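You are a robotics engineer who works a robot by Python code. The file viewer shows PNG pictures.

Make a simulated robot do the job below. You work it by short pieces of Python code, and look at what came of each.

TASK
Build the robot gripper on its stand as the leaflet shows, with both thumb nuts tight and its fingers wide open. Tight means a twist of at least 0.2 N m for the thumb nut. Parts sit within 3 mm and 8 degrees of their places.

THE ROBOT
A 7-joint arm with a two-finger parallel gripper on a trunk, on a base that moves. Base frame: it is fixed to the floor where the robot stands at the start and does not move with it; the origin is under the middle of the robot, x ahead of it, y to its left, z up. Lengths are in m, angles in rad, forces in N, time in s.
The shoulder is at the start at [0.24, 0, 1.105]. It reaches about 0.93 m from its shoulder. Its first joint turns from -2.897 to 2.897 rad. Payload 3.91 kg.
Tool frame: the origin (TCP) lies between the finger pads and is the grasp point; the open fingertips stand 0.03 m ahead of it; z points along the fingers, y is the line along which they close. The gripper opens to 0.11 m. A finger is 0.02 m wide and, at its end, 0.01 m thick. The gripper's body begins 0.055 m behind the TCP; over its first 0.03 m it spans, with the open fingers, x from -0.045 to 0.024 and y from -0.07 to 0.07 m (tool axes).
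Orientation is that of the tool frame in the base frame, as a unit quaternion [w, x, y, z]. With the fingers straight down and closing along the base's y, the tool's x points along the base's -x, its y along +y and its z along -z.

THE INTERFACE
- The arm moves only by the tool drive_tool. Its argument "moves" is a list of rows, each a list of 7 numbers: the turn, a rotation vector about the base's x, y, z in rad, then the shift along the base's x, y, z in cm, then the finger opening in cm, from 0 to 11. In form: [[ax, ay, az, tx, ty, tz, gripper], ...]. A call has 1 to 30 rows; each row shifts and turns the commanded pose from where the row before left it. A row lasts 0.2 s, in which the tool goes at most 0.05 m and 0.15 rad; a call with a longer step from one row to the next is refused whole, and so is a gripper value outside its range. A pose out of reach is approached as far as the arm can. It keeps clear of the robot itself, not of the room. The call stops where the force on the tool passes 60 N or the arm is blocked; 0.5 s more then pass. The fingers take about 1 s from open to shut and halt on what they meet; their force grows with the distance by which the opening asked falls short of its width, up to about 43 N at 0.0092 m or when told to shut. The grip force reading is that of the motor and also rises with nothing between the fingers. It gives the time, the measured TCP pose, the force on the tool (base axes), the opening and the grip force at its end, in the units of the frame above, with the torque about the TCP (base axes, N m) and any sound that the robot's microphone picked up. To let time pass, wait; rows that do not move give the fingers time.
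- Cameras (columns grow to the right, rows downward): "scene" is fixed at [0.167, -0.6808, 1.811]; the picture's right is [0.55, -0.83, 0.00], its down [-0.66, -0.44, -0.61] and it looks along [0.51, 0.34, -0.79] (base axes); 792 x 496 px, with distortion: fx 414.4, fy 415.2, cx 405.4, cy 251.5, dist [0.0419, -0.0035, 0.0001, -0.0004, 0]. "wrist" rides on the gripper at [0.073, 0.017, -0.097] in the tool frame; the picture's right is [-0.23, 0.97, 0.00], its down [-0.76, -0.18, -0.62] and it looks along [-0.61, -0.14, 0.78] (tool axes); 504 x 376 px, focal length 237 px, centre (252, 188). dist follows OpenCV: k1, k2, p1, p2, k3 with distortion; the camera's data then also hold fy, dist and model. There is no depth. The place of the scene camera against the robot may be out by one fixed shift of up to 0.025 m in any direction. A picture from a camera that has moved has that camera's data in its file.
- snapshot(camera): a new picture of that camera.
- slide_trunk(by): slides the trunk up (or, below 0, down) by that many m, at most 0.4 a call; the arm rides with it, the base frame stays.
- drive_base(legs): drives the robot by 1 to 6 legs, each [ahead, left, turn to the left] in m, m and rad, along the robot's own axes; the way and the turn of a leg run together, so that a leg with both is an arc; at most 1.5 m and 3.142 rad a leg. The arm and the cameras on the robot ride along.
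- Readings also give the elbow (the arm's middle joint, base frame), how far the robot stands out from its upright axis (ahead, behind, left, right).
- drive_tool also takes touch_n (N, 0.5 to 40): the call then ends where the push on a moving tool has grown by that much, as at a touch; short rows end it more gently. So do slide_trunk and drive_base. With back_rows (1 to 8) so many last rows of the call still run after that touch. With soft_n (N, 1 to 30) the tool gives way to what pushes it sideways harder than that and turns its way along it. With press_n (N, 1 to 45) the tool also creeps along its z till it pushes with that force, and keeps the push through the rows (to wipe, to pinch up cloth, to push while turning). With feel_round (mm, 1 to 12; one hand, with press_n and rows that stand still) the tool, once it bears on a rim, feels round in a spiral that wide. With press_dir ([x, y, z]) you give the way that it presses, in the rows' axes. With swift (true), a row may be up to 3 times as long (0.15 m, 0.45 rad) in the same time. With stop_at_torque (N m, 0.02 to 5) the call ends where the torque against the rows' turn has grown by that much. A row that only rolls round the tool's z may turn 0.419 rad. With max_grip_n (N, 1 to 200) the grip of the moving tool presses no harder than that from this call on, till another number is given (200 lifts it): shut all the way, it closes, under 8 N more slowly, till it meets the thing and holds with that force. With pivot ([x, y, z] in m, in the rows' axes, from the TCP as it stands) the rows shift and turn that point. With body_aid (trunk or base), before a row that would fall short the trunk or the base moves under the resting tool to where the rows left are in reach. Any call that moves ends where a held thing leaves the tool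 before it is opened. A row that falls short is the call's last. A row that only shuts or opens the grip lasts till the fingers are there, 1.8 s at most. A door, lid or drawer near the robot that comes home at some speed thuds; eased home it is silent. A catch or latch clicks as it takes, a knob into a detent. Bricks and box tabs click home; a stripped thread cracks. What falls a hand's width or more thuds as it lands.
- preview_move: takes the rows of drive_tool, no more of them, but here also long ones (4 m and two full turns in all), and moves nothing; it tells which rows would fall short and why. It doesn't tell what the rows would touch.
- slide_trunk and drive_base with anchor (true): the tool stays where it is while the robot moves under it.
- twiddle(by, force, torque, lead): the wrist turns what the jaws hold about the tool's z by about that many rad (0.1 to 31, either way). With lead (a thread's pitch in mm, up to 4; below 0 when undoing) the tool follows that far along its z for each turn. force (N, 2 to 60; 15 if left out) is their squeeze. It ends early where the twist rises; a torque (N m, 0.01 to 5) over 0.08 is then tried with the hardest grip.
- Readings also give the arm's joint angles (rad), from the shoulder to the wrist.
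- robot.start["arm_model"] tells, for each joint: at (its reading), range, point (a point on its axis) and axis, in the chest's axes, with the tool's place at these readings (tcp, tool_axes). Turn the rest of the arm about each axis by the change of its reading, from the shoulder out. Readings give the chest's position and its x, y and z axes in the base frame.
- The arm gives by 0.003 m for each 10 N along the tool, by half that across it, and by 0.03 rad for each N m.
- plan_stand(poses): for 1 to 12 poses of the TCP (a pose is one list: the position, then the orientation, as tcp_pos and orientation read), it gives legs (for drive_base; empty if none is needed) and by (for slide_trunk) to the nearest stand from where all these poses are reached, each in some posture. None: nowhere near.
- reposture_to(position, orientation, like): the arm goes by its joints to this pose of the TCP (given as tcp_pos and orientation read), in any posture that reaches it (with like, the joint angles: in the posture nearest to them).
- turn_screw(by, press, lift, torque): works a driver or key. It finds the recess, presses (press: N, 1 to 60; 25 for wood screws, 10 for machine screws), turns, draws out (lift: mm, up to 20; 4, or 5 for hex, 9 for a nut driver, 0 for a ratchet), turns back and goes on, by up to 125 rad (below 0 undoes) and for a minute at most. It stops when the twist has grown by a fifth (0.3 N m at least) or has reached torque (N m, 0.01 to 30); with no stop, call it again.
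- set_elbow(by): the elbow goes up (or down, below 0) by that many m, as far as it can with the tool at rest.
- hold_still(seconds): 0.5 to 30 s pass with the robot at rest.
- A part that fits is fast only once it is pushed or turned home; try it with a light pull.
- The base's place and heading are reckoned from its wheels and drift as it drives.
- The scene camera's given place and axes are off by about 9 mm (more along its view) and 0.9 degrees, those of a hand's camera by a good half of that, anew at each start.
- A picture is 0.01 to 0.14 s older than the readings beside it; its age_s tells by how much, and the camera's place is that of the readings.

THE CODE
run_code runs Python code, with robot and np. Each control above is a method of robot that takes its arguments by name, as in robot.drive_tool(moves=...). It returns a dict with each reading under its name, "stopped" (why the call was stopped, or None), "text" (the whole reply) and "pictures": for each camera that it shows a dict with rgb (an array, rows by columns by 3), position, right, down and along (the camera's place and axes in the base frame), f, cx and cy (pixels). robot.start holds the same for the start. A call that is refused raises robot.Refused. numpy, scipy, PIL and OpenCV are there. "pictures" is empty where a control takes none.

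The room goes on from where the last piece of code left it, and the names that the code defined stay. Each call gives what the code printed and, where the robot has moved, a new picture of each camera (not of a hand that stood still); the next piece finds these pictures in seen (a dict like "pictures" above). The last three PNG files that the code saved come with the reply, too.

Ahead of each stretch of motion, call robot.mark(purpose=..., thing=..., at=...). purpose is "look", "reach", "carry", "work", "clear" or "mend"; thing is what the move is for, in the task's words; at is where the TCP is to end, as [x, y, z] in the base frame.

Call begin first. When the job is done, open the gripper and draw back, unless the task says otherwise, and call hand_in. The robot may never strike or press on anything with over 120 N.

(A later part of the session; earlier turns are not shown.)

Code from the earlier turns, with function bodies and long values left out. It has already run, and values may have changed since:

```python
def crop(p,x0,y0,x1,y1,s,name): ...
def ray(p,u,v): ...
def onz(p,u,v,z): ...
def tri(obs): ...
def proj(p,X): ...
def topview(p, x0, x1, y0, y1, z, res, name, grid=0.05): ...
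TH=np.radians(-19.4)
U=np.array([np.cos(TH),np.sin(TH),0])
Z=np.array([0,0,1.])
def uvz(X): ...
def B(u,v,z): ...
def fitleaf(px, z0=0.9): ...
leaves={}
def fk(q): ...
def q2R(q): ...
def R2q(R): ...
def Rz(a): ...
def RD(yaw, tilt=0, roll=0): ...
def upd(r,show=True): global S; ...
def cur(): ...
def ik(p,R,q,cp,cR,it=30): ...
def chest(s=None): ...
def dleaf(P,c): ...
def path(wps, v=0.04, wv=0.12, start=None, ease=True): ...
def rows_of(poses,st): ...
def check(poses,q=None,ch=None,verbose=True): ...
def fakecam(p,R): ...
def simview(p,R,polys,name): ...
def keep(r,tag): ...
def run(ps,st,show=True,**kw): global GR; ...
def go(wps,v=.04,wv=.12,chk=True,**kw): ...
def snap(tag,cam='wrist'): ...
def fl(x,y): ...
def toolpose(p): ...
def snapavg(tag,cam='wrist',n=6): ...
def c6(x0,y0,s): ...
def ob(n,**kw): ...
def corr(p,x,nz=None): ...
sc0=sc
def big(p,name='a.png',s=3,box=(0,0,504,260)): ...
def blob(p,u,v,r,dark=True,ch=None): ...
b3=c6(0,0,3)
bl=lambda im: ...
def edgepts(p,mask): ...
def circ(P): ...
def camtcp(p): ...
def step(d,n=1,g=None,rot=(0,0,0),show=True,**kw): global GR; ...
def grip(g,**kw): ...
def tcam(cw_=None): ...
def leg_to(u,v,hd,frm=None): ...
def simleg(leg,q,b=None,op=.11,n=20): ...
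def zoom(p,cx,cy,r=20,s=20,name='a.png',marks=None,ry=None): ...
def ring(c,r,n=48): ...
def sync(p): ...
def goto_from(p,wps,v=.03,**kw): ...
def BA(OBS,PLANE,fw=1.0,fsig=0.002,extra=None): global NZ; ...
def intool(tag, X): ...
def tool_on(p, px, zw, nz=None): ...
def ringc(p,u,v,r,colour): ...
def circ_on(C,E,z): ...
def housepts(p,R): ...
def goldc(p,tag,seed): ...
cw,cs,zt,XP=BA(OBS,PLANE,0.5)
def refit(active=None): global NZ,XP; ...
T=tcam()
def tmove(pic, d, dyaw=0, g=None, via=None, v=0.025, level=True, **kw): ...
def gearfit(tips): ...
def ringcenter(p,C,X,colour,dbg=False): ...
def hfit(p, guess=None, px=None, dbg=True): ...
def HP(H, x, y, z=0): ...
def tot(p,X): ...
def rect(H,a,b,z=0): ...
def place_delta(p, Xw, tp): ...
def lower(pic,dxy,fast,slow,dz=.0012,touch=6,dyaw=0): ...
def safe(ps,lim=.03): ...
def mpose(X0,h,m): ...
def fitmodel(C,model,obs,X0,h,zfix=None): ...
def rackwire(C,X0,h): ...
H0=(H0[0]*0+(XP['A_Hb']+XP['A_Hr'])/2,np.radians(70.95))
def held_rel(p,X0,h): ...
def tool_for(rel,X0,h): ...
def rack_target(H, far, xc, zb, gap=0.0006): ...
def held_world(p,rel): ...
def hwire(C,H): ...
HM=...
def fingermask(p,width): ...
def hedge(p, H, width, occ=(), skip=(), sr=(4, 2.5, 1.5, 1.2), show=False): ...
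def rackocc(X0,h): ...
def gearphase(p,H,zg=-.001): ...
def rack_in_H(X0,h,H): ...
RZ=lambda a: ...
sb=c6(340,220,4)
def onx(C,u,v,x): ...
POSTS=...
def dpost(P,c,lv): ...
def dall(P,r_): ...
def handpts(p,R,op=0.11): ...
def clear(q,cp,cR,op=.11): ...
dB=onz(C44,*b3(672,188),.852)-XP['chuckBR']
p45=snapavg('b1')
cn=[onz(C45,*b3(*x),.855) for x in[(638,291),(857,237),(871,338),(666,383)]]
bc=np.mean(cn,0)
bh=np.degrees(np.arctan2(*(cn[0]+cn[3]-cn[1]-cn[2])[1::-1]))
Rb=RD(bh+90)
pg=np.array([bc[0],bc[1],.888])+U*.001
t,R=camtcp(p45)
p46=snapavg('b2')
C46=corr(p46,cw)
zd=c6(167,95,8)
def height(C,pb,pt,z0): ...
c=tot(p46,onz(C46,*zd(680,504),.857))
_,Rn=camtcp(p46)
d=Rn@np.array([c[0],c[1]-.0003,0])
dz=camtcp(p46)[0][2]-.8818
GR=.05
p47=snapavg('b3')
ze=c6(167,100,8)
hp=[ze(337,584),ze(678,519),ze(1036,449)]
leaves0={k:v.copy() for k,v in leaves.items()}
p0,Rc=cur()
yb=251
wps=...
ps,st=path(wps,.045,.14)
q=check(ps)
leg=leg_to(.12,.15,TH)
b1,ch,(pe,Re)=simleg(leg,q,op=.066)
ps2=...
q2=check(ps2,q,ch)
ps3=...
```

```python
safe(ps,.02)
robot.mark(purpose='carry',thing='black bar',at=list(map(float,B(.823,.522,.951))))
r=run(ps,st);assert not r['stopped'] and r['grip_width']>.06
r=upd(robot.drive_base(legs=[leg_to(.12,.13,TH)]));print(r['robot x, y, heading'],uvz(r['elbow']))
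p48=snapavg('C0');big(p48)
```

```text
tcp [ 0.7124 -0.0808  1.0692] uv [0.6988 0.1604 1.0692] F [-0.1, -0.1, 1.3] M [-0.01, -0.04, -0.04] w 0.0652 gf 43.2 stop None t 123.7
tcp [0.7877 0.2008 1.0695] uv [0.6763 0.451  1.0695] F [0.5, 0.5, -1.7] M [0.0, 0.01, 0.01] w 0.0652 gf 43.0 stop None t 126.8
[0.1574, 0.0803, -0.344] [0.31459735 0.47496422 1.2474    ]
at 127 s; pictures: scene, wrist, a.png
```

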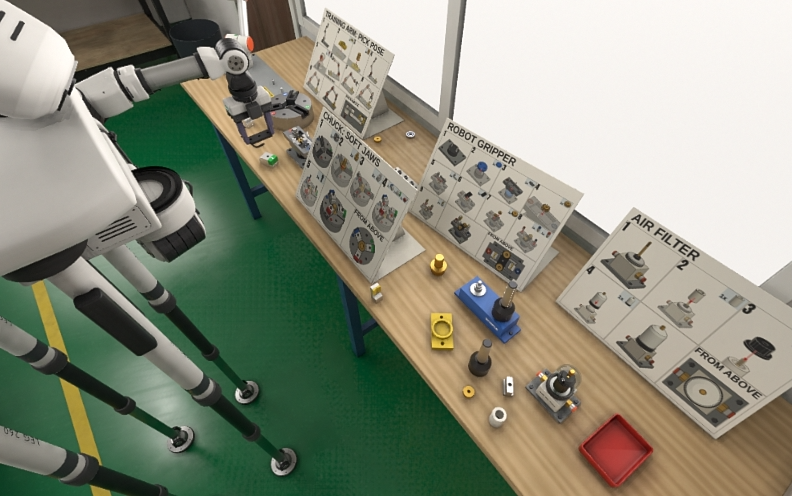

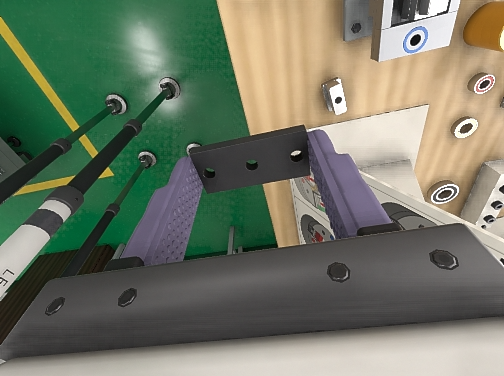

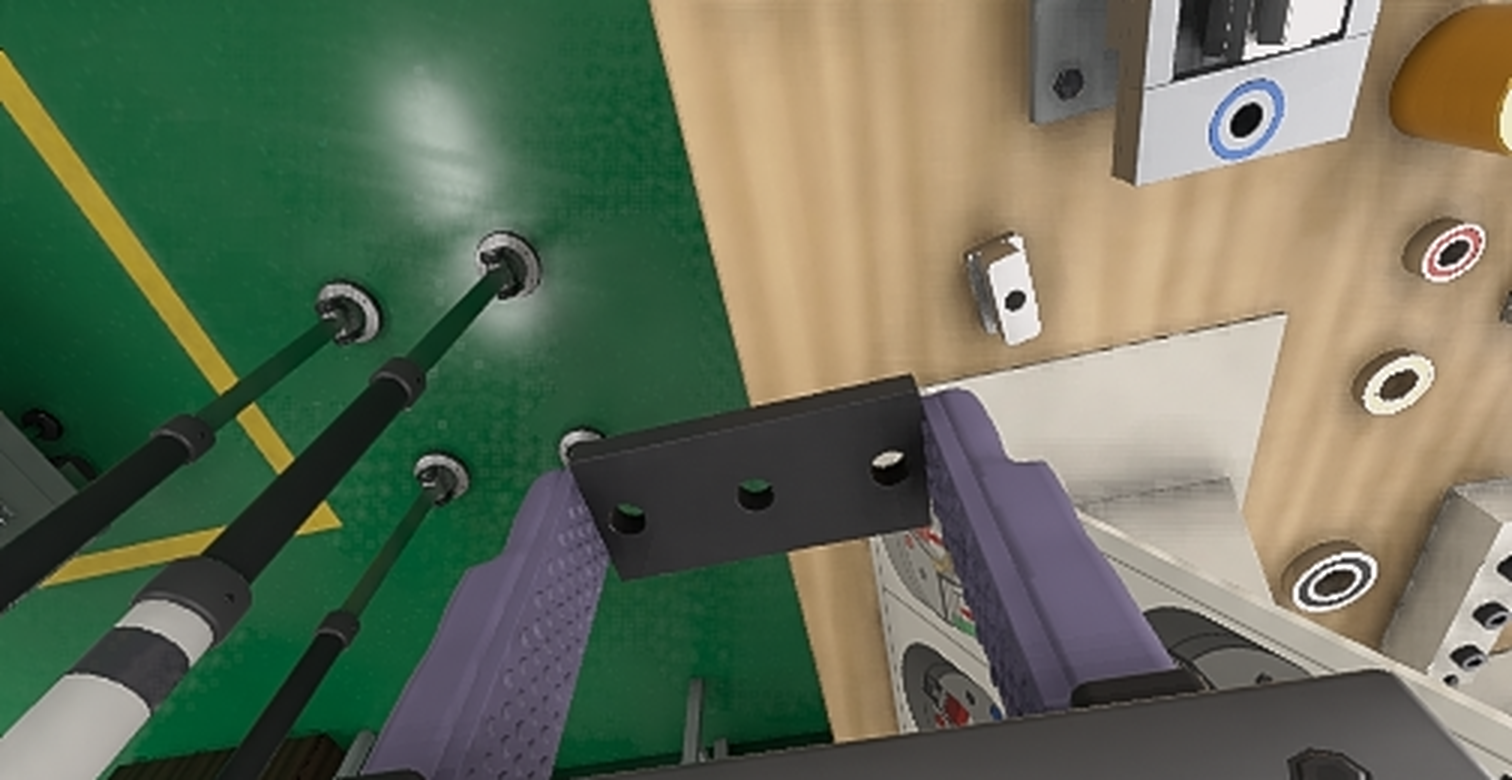

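```python
C48=corr(p48,cw);ub=ringcenter(p48,C48,onz(C48,*b3(1246,119),.9205),'b',True)
dC=onz(C48,*ub,.9205)-XP['A_Hb'];dC[2]=0;print(uvz(dC),uvz(onz(C48,*b3(1285,314),.852)-XP['A_pl']))
HC=(H0[0]+dC,H0[1])
for k in leaves: leaves[k]=leaves0[k]+dC
bcen=np.array([.0003,.0003,.0235])
Rb=RD(np.degrees(HC[1])+180);pe=HP(HC,0,0,.032+.008)-Rb@bcen
ps,st=path([(B(.78,.50,1.04),Rb,.05),(pe+[0,0,.018],Rb,.05),(pe,Rb,.05)],.04);ps.append(ps[-1]);check(ps);safe(ps)
r=run(ps,st)
p49=snapavg('b4');C49=corr(p49,cw);zoom(p49,252,120,120,5,'a.png',ry=110,marks=hwire(C49,HC))
```

```text
b 72 0.00877 6e-05
[0.00262626 0.00807879 0.        ] [ 0.00298681  0.00772544 -0.00025089]
8 rows; clear {'upper': (0.365, 'chuck'), 'elbow': (0.315, 'chuck'), 'fore': (0.127, 'chuck'), 'wrist': (0.098, 'chuck'), 'hand': (0.073, 'chuck')} ikerr 0.0000 lim 0.36 q [-1.37  1.68  1.63  1.32  1.45  1.54 -1.53] elbow uv [0.47 0.47 1.19]
tcp [0.9521 0.2192 0.9846] uv [0.8252 0.523  0.9846] F [-0.3, 0.9, 0.3] M [0.02, 0.0, -0.01] w 0.0652 gf 42.5 stop None t 128.6
zoom a.png c6(132,10,5)
at 129 s; pictures: scene, wrist, a.png
```

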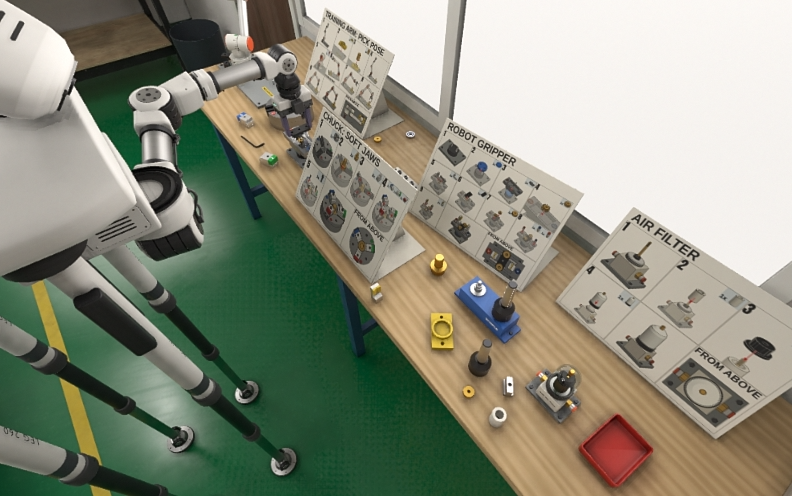

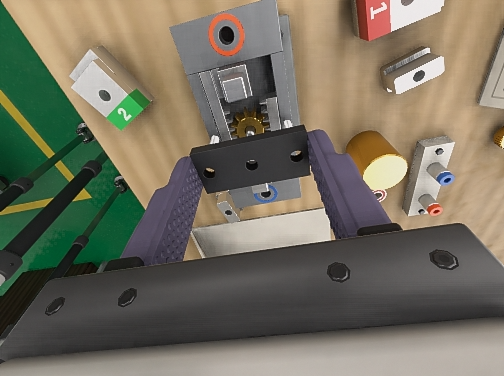

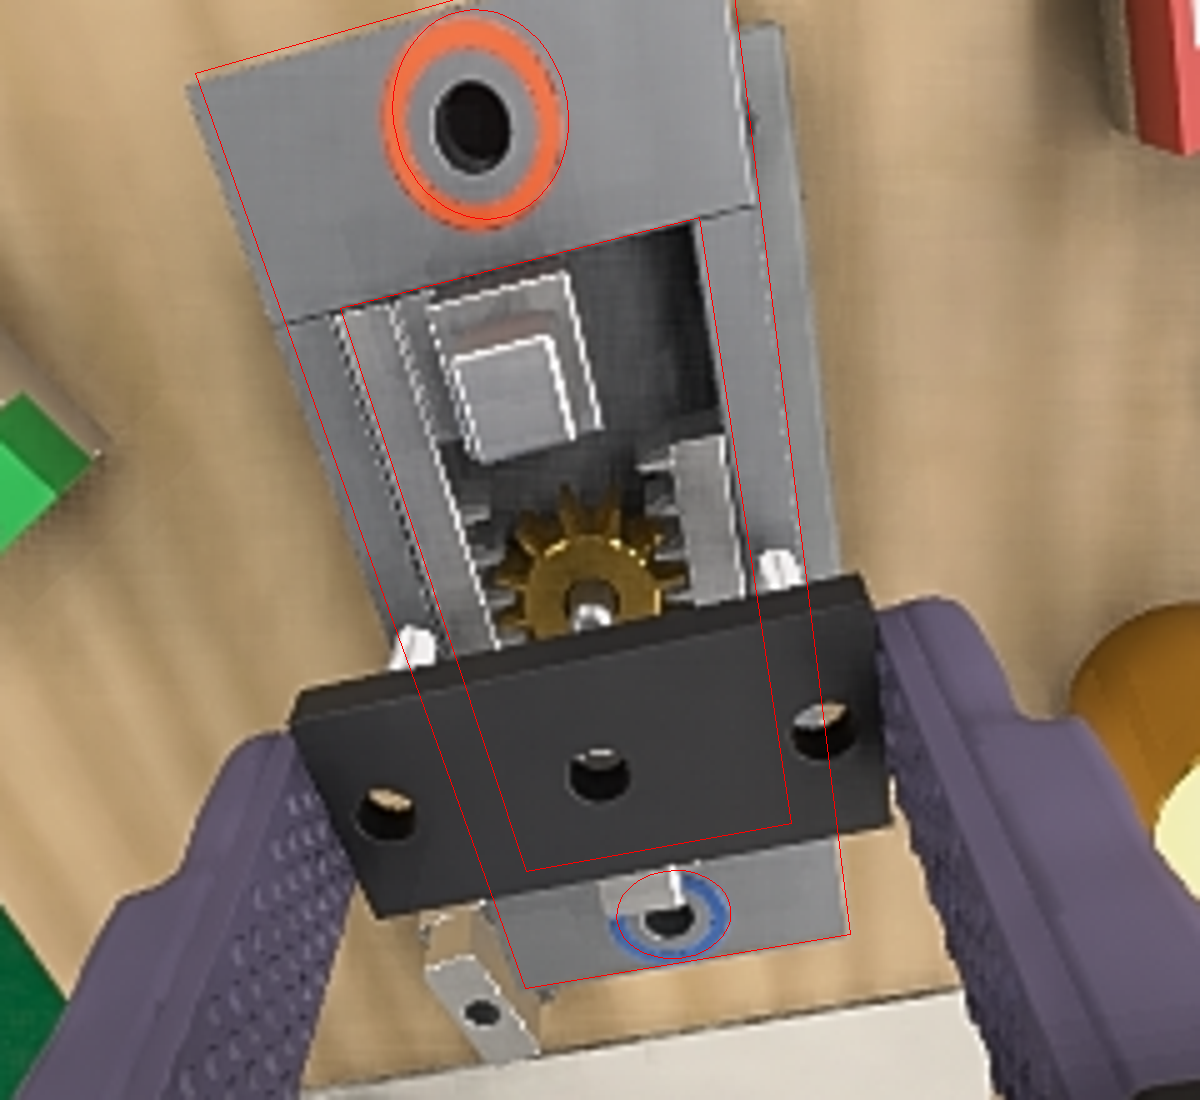

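```python
zf=c6(132,10,5)
ur=ringcenter(p49,C49,HP(HC,.0596,0),'r',True)
o={n:zf(*px) for n,px in dict(oNR=(186,87),sNR=(276,326),sFR=(756,205),pNR=(335,313),pFR=(692,219),oFB=(848,936),oNB=(521,991)).items()};o['red']=ur
Hm=fitmodel(C49,HM,o,*HC,zfix=.9205);Hr=hfit(p49,Hm)[:2]
print(tot(p49,Hm[0]).round(4),tot(p49,Hr[0]).round(4))
hs=[onz(T,*zf(*x),.0235) for x in[(387,813),(599,774),(824,731)]];print(np.round(hs,4),np.degrees(np.arctan2(*(hs[2]-hs[0])[1::-1])))
t,R=camtcp(p49);print('yaw now',np.degrees(np.arctan2(-R[1,0],-R[0,0]))%360)
zoom(p49,252,130,60,10,'a.png',ry=40,marks=[proj(C49,ring(HP(Hm,0,s*.026,0),.003)) for s in(-1,1)]+[proj(C49,HP(Hm,0,0,.006))])
```

```text
r 72 0.00884 4e-05
fit [0.8248 0.5249 0.9208] hd 71.22 rms 0.51
b 51 0.00877 0.0001
r 72 0.00883 4e-05
housing [0.8245 0.5244 0.9205] hd 71.07
[ 0.0024 -0.0003  0.065 ] [ 0.002  -0.0006  0.0652]
[[ 0.0006 -0.0257  0.0235]
 [ 0.0003  0.0004  0.0235]
 [ 0.0003  0.0266  0.0235]] 90.31262807509009
yaw now 251.25249958417027
zoom a.png c6(192,90,10)
at 129 s; pictures: a.png
```

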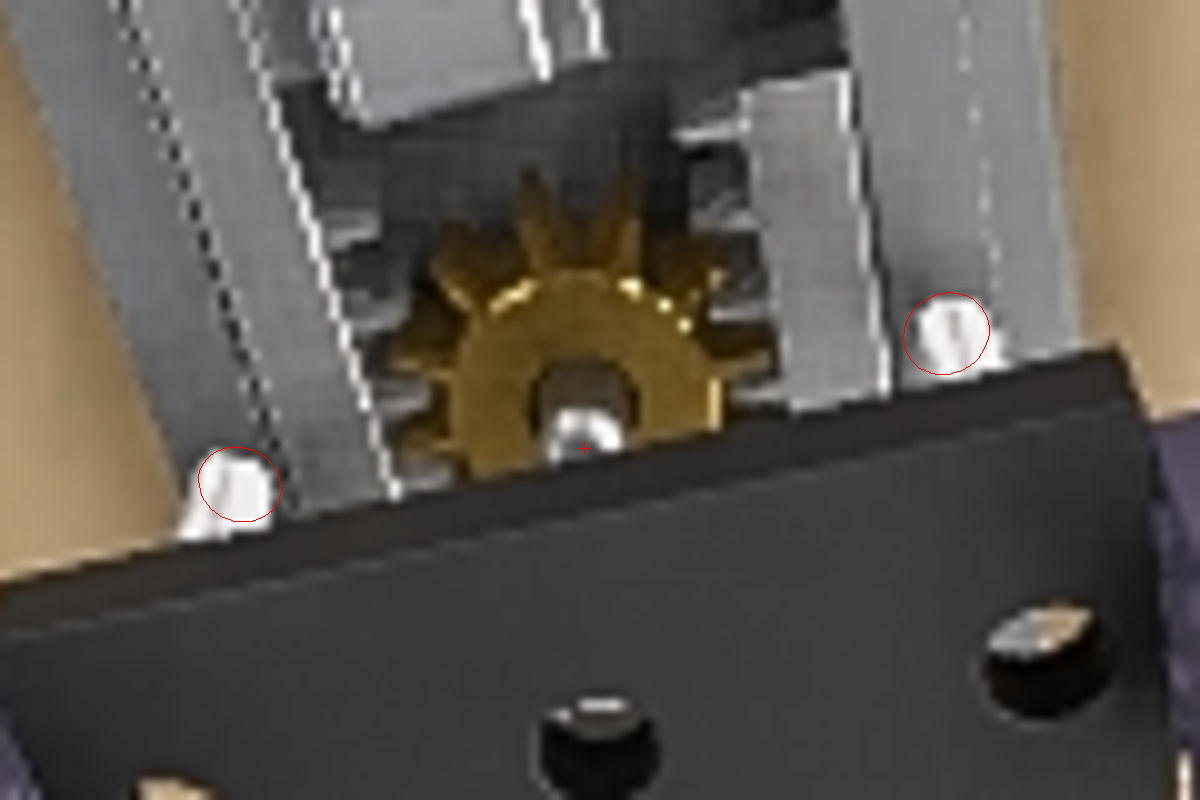

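```python
bcen=np.array([.0004,.0004,.0235])
r=tmove(p49,[.0018,-.0008,.010],v=.004)
def hfit2(p,Hg):
    Hr=hfit(p,Hg)[:2];return Hr
p50=snapavg('b5');C50=corr(p50,cw);Hr=hfit2(p50,Hr);print(tot(p50,Hr[0]).round(4));zoom(p50,252,120,120,5,'a.png',ry=110,marks=hwire(C50,Hr))
```

```text
tcp [0.9519 0.2216 0.9753] uv [0.8242 0.5252 0.9753] F [0.7, -0.7, 0.6] M [-0.01, 0.0, 0.02] w 0.0652 gf 43.0 stop None t 129.8
b 48 0.00875 9e-05
r 72 0.00883 3e-05
housing [0.8248 0.525  0.9204] hd 71.01
[0.0002 0.0012 0.0553]
zoom a.png c6(132,10,5)
at 130 s; pictures: scene, wrist, a.png
```

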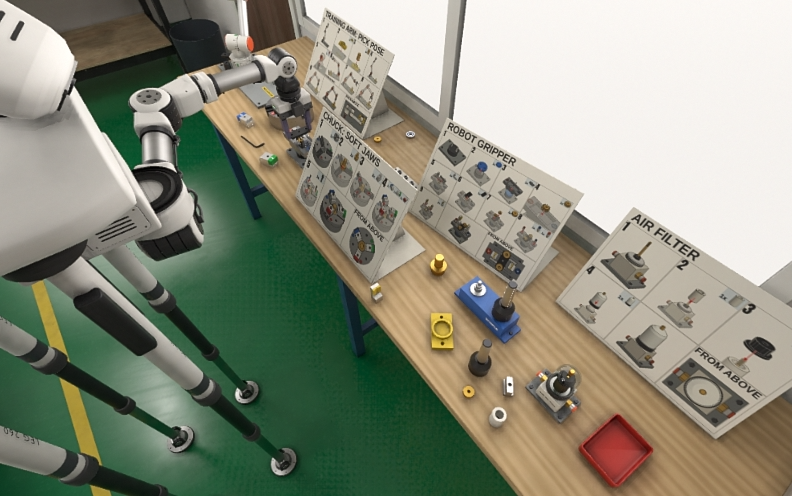

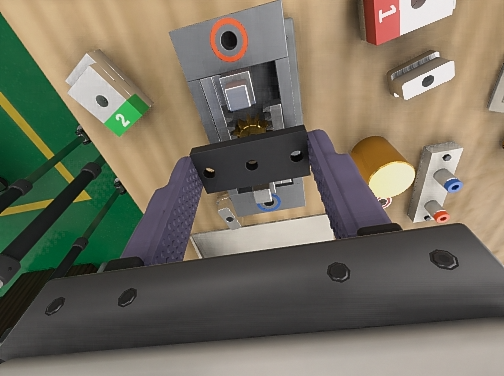

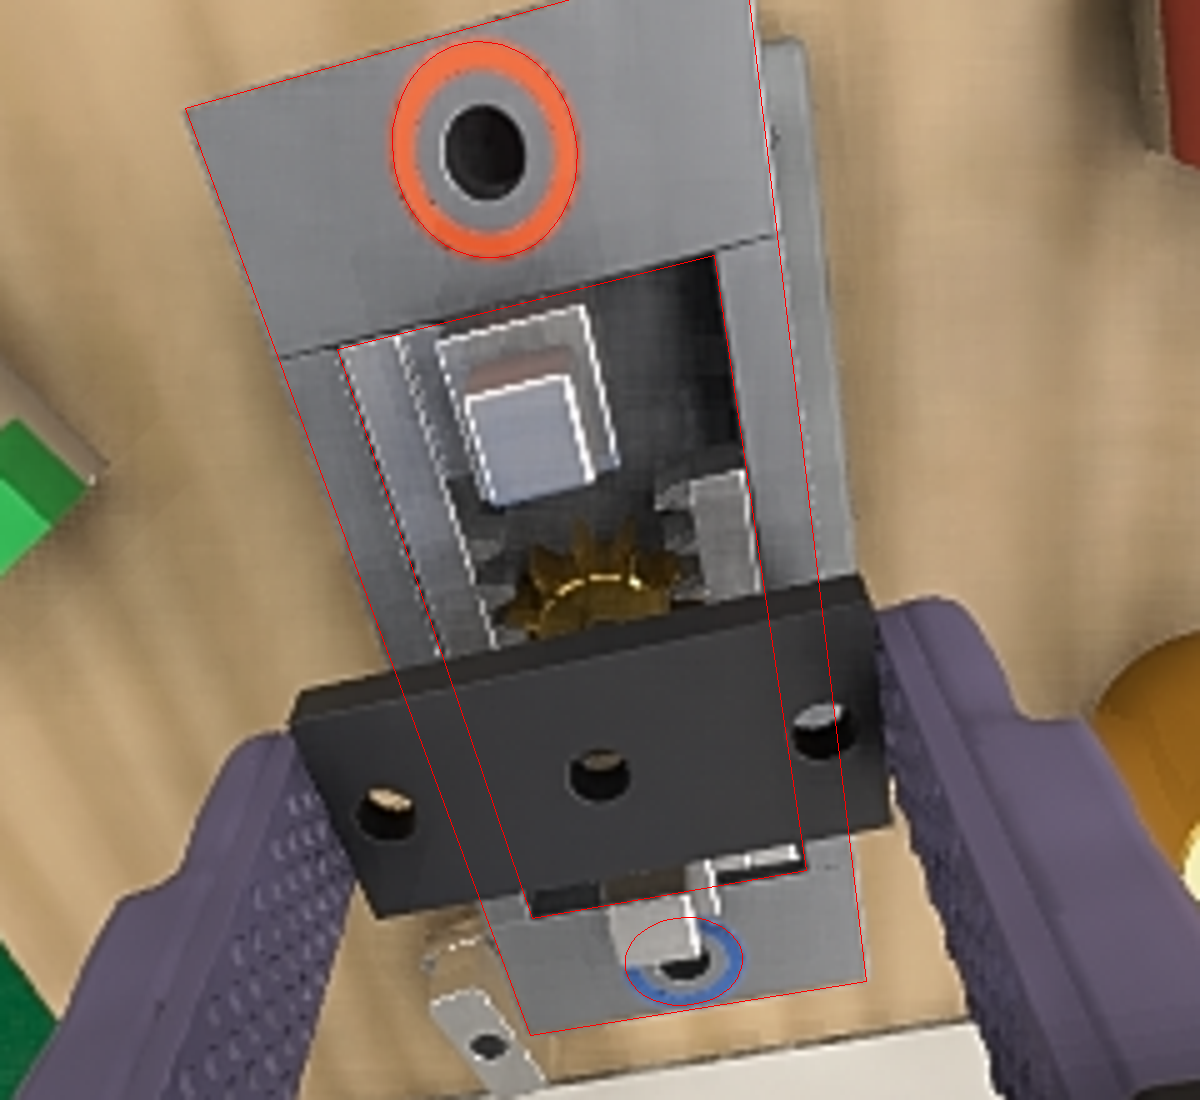

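```python
r=lower(p50,(-.0001,.0007),.001,.027,dz=.0013,touch=6)
p51=snapavg('b6');C51=corr(p51,cw);Hr=hfit2(p51,Hr);print(tot(p51,Hr[0]).round(4));zoom(p51,252,130,120,5,'a.png',ry=110)
```

```text
tcp [0.9535 0.2218 0.9519] uv [0.8257 0.5259 0.9519] F [1.9, 0.0, 0.4] M [-0.03, 0.01, 0.01] w 0.0652 gf 42.8 stop stopped in row 22: the force on the tool changed by as much as was asked; the commanded pose now lies on the row's line, as far along as the tool got t 134.7
b 42 0.0087 0.0001
r 72 0.00879 3e-05
housing [0.8244 0.5248 0.9198] hd 71.07
[0.0001 0.0008 0.032 ]
zoom a.png c6(132,20,5)
at 135 s; pictures: scene, wrist, a.png
```

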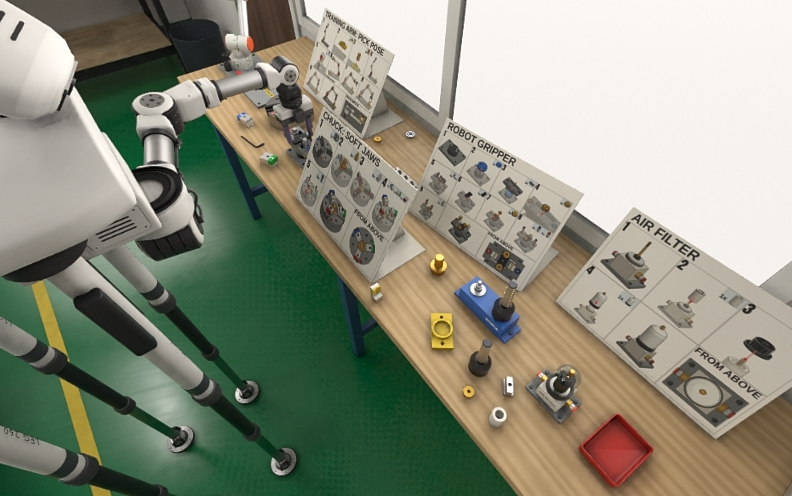

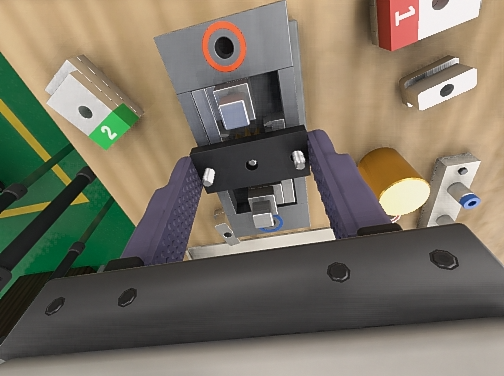

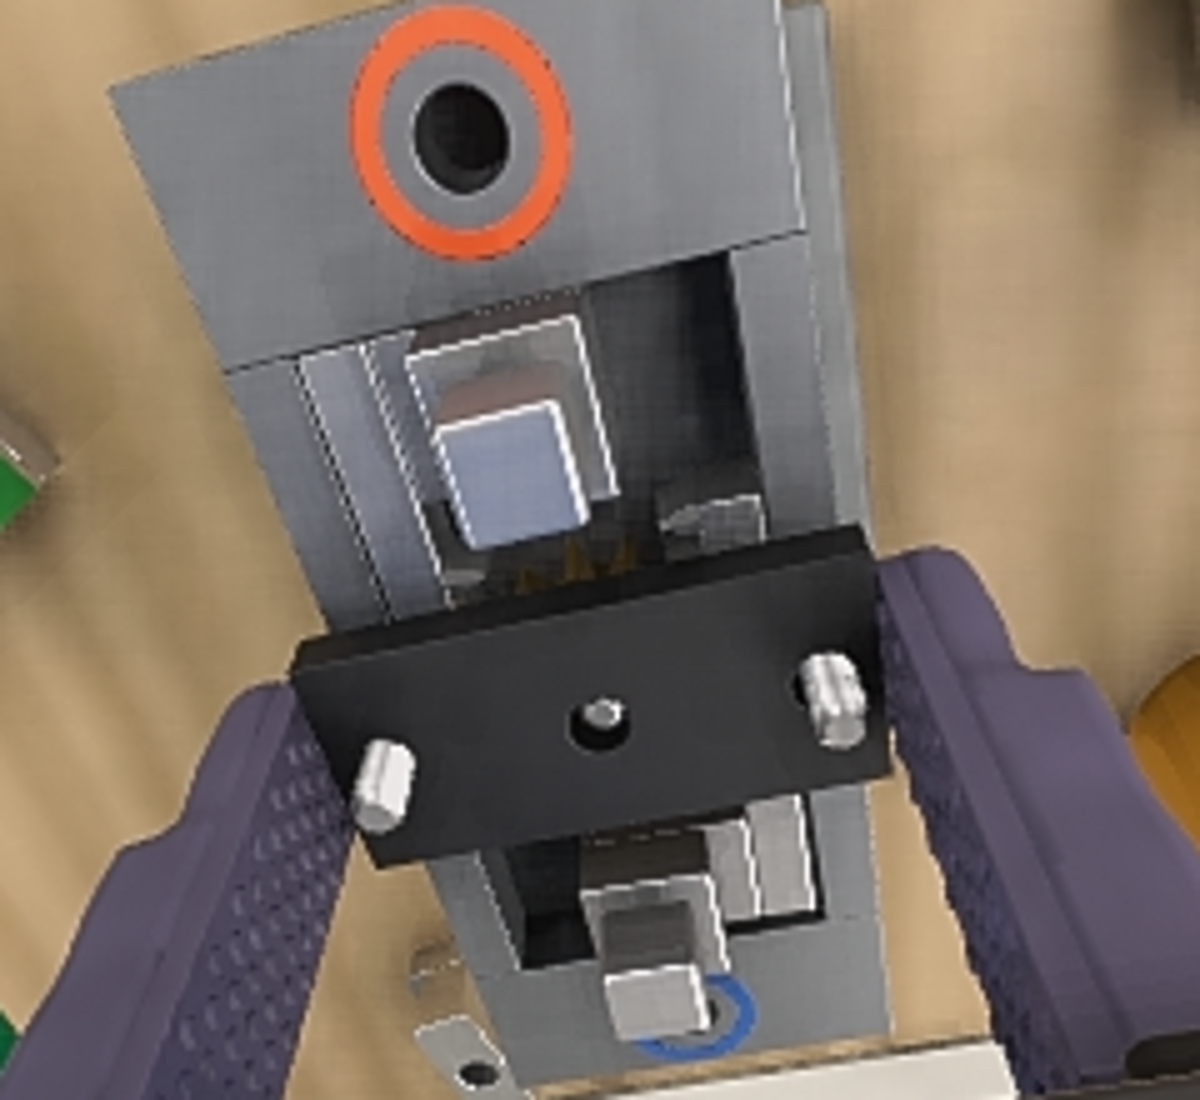

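```python
HC=Hr
robot.mark(purpose='clear',thing='black bar',at=[.9535,.2218,1.0])
r=grip(.076)
p52=snapavg('b7');zoom(p52,252,130,120,5,'b.png',ry=110)
for k in('holder1','holder2','goldpin'): POSTS[k]=(POSTS[k][0]-dB+dC,POSTS[k][1])
POSTS['holder2']=(POSTS['holder2'][0],[(.905,.026),(.986,.013)])
n2=B(.7107,-.4322,.85)+dC;p0,Rc=cur()
wps=[(p0+[0,0,.045],Rc,.076),(B(.77,.50,1.04),RD(235),.07),(B(.66,.33,1.06),RD(190),.06),(B(.62,0,1.06),RD(110),.05),(B(.66,-.33,1.05),RD(30),.042),(n2+B(-.012,-.005,.17),RD(5),.042)]
ps,st=path(wps,.048,.145);ps.append(ps[-1]);check(ps);safe(ps,.02)
robot.mark(purpose='reach',thing='first thumb nut',at=list(map(float,n2+Z*.032)))
r=run(ps,st);print(r['joint angles'],uvz(r['elbow']))
p53=snapavg('n1');big(p53)
```

```text
tcp [0.9534 0.2218 0.9518] uv [0.8256 0.5259 0.9518] F [-0.6, 0.4, -0.2] M [0.02, 0.0, -0.01] w 0.0761 gf 0.1 stop None t 135.4
zoom b.png c6(132,20,5)
33 rows; clear {'upper': (0.162, 'chuck'), 'elbow': (0.125, 'chuck'), 'fore': (0.124, 'chuck'), 'wrist': (0.1, 'chuck'), 'hand': (0.061, 'chuck')} ikerr 0.0000 lim 0.03 q [0.49 1.7  1.58 1.06 1.45 1.62 1.16] elbow uv [ 0.66 -0.07  1.2 ]
tcp [ 0.513  -0.5854  1.0359] uv [ 0.6783 -0.3818  1.0359] F [0.9, 0.1, 0.5] M [-0.03, 0.01, 0.01] w 0.0419 gf 0.2 stop None t 142.2
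tcp [ 0.5171 -0.6371  1.0196] uv [ 0.6994 -0.4292  1.0196] F [0.3, 0.7, -0.9] M [0.0, 0.02, 0.02] w 0.0419 gf 0.1 stop None t 143.0
[0.492, 1.709, 1.593, 1.065, 1.445, 1.616, 1.162] [ 0.66149887 -0.06846293  1.2042    ]
at 143 s; pictures: scene, wrist, b.png, a.png
```

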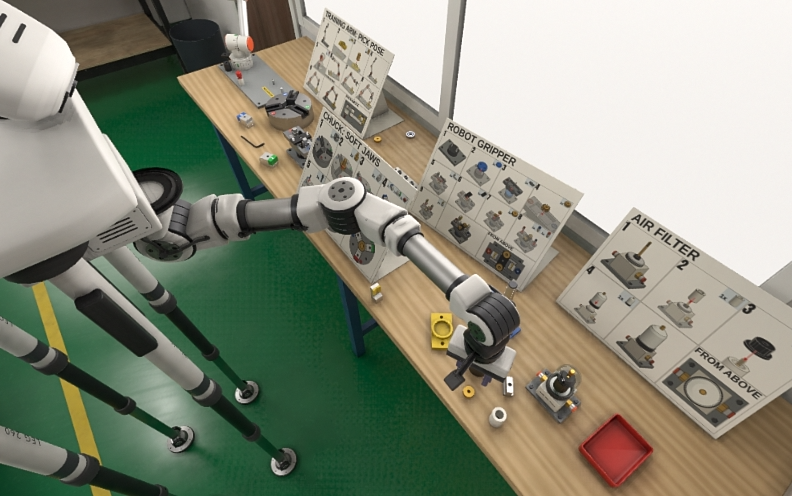

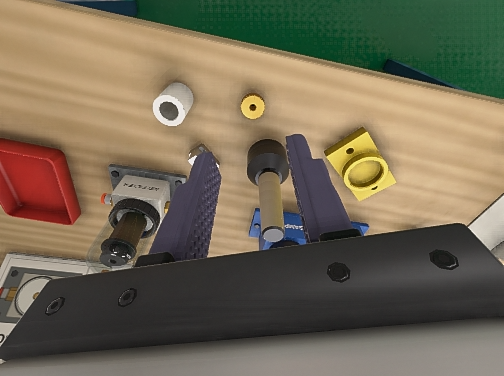

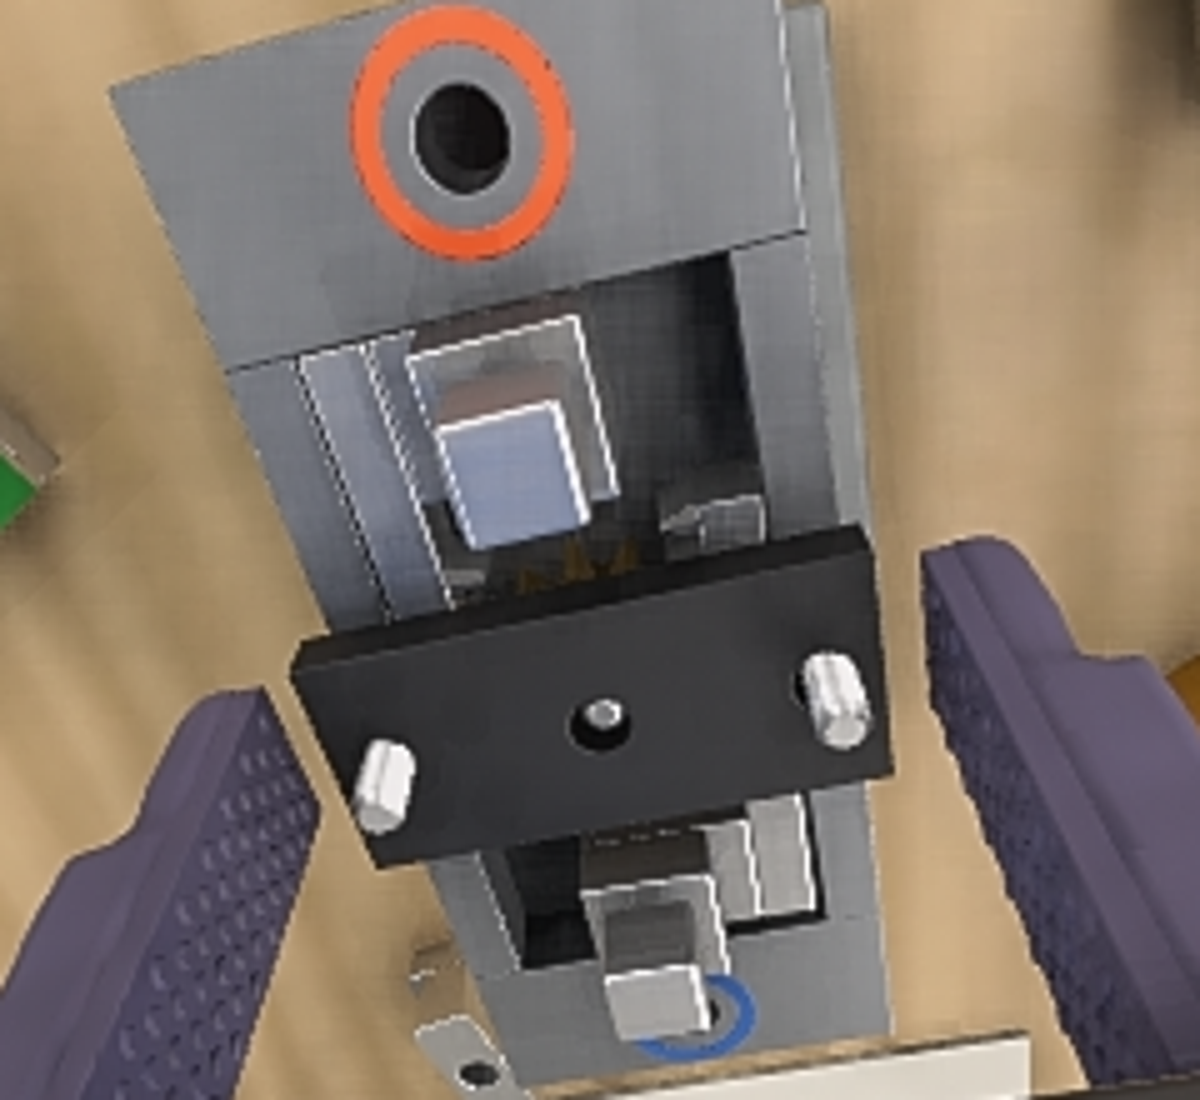

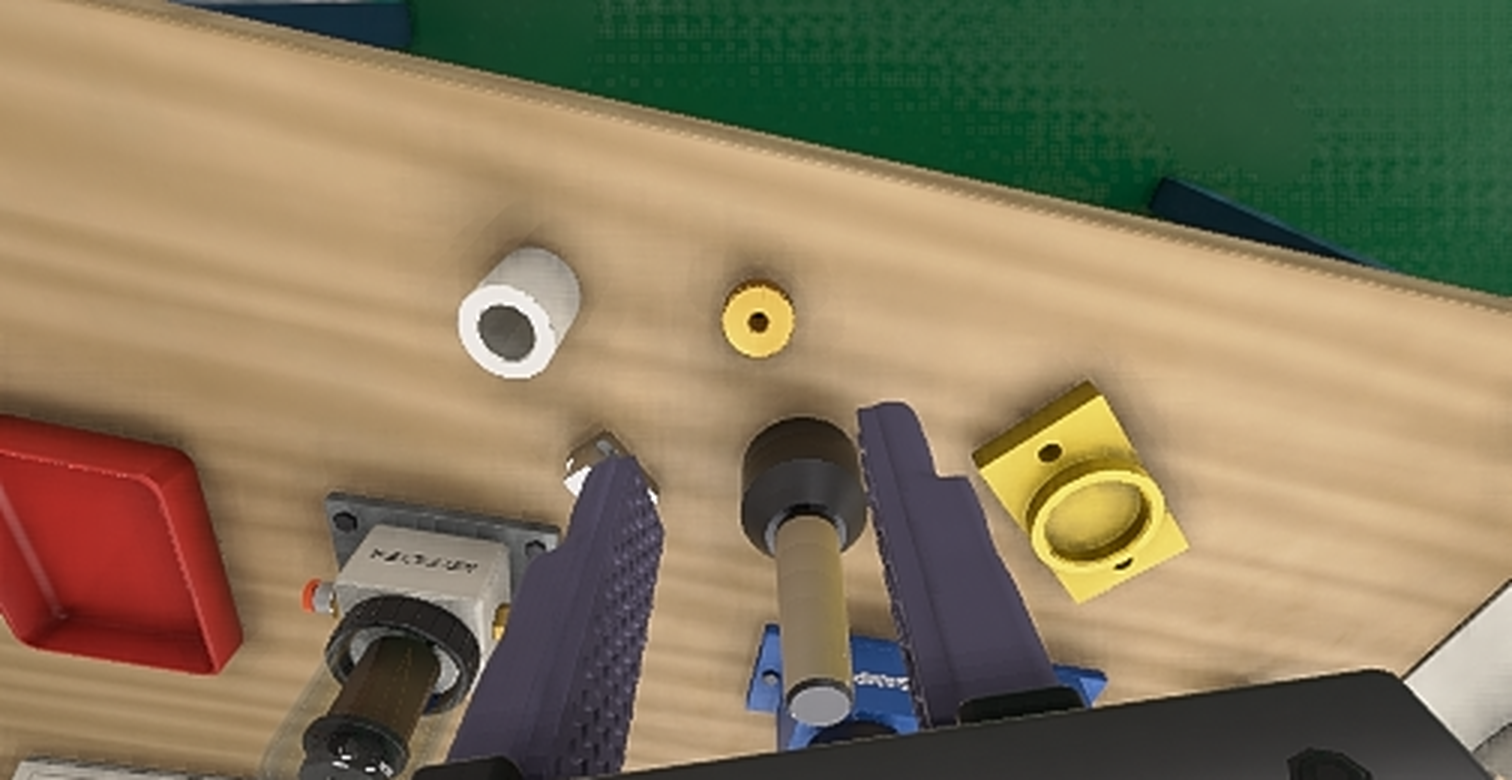

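```python
C53=corr(p53,cw);scC=corr(sc0,cs)
nh=blob(p53,*b3(759,322),4);N2=onz(C53,*nh,.858);print('nut',uvz(N2).round(4),'expected',uvz(n2).round(4))
dn=N2-n2+dC;dn[2]=0
sc_d=dict(scC);sc_d['position']=scC['position']+dn
X,e=tri([(C53,*b3(819,704)),(sc_d,*sb(589,492))]);print('holder top',uvz(X).round(4),e)
d=X-N2;print(np.linalg.norm(d[:2]),np.degrees(np.arctan2(d[1],d[0])))
zoom(p53,262,165,60,7,'a.png',ry=85,marks=[proj(C53,ring([X[0],X[1],z],r_)) for z,r_ in[(.85,.025),(.885,.025),(.90,.012),(X[2],.010)]]+[proj(C53,ring(N2,.0125))])
```

```text
nut [ 0.7155 -0.4261  0.858 ] expected [ 0.7133 -0.4241  0.85  ]
holder top [ 0.777  -0.3958  0.9791] [0.00014469891564601522, 0.0001446989156457774]
0.06854210856958609 6.8330768448564765
zoom a.png c6(202,80,7)
at 143 s; pictures: a.png
```

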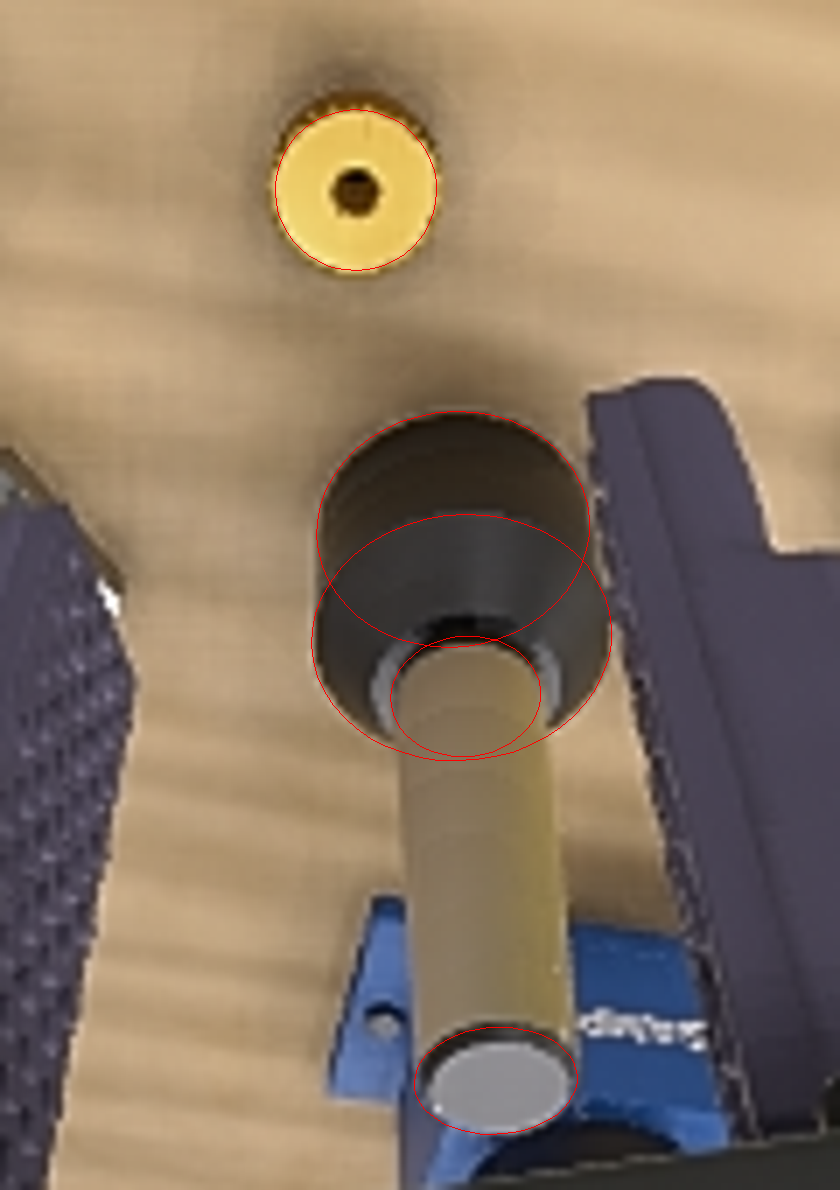

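```python
POSTS['holder2']=(np.r_[X[:2],.85],[(.90,.026),(.98,.011)])
Rn2=RD(6.8);t,R=camtcp(p53)
ps,st=path([(np.array([N2[0]-.003,N2[1],.98]),Rn2,.04),(np.array([N2[0]-.001,N2[1],.94]),Rn2,.038)],.025,start=(t,R,GR));ps.append(ps[-1]);check(ps);r=run(ps,st)
p54=snapavg('n2');C54=corr(p54,cw);big(p54)
nh2=blob(p54,*proj(C54,N2)[0],5);Xn,e=tri([(C53,*nh),(C54,*nh2)]);print(uvz(Xn),e,tot(p54,onz(C54,*nh2,.859)))
```

```text
6 rows; clear {'upper': (0.156, 'chuck'), 'elbow': (0.124, 'chuck'), 'fore': (0.127, 'holder2'), 'wrist': (0.036, 'holder2'), 'hand': (0.02, 'holder2')} ikerr 0.0001 lim 0.40 q [0.48 1.6  1.65 1.05 1.5  1.51 1.16] elbow uv [ 0.66 -0.07  1.16]
tcp [ 0.5341 -0.64    0.9399] uv [ 0.7164 -0.4263  0.9399] F [-0.1, 0.1, -0.3] M [0.0, -0.01, 0.01] w 0.0381 gf 0.0 stop None t 144.4
[ 0.70867278 -0.42770443  0.8775054 ] [0.0003141459575047221, 0.0003141459575045658] [-0.00011948  0.00065831  0.08176588]
at 144 s; pictures: scene, wrist, a.png
```

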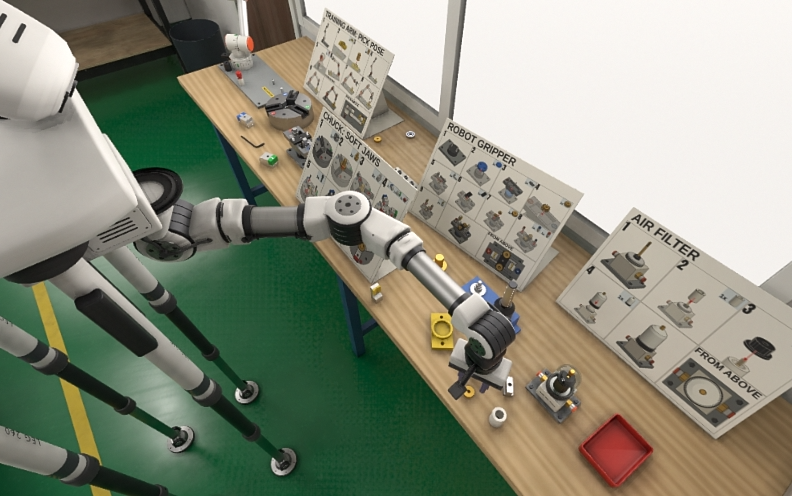

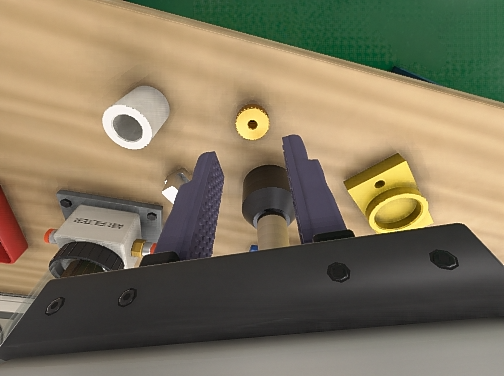

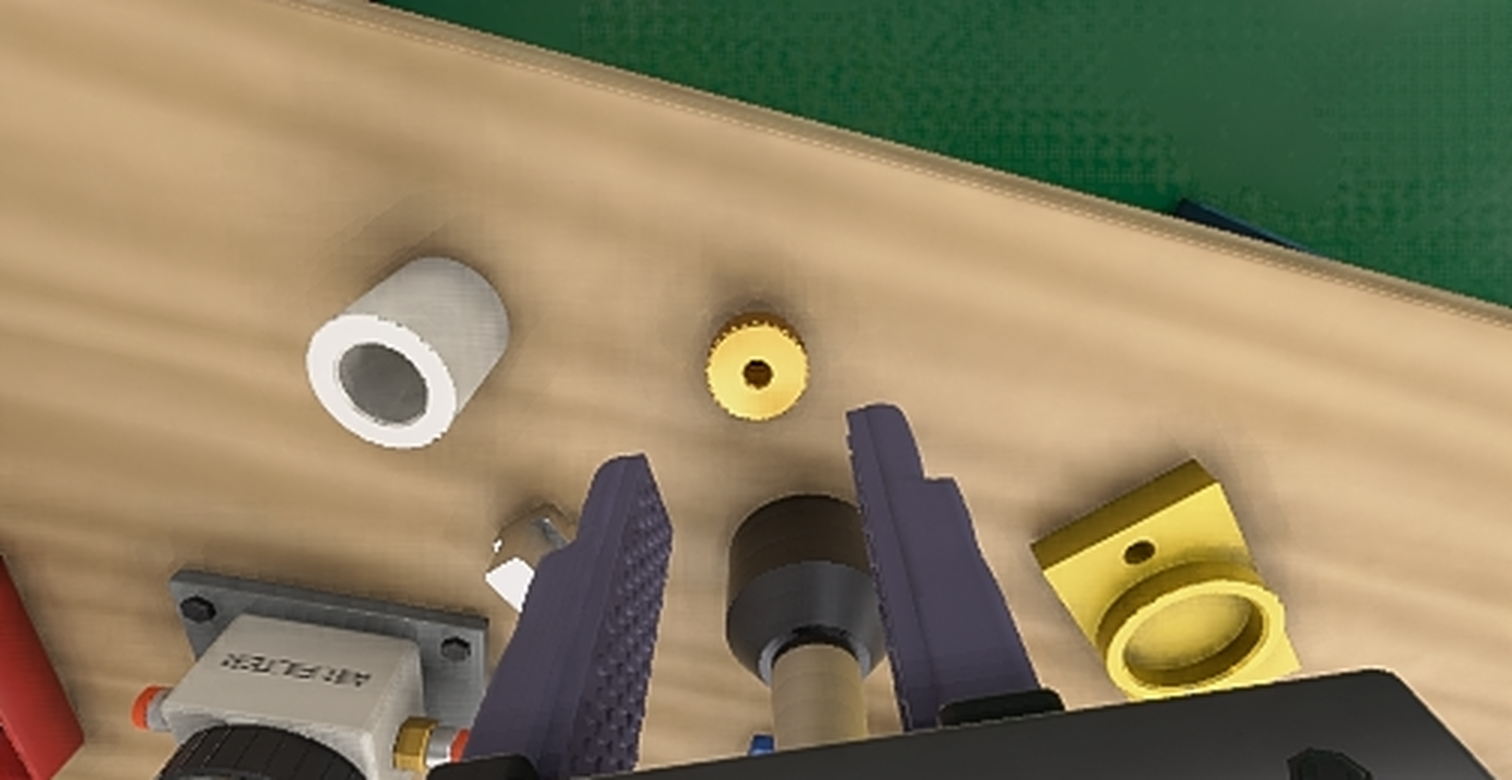

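```python
t,R=camtcp(p54);c=onz(C54,*nh2,.860);ps,st=path([(np.array([c[0],c[1],.8828]),Rn2,.038)],.005,start=(t,R,GR),ease=False);r=run(ps,st,touch_n=3)
p55=snapavg('n3');C55=corr(p55,cw);print(camtcp(p55)[0]);zoom(p55,252,160,36,16,'a.png')
```

```text
tcp [ 0.531  -0.6399  0.8799] uv [ 0.7134 -0.4272  0.8799] F [0.7, -0.4, 0.4] M [0.03, 0.0, -0.02] w 0.0381 gf 0.1 stop None t 147.3
[ 0.53104514 -0.63805059  0.88093515]
zoom a.png c6(216,124,16)
at 147 s; pictures: scene, wrist, a.png
```

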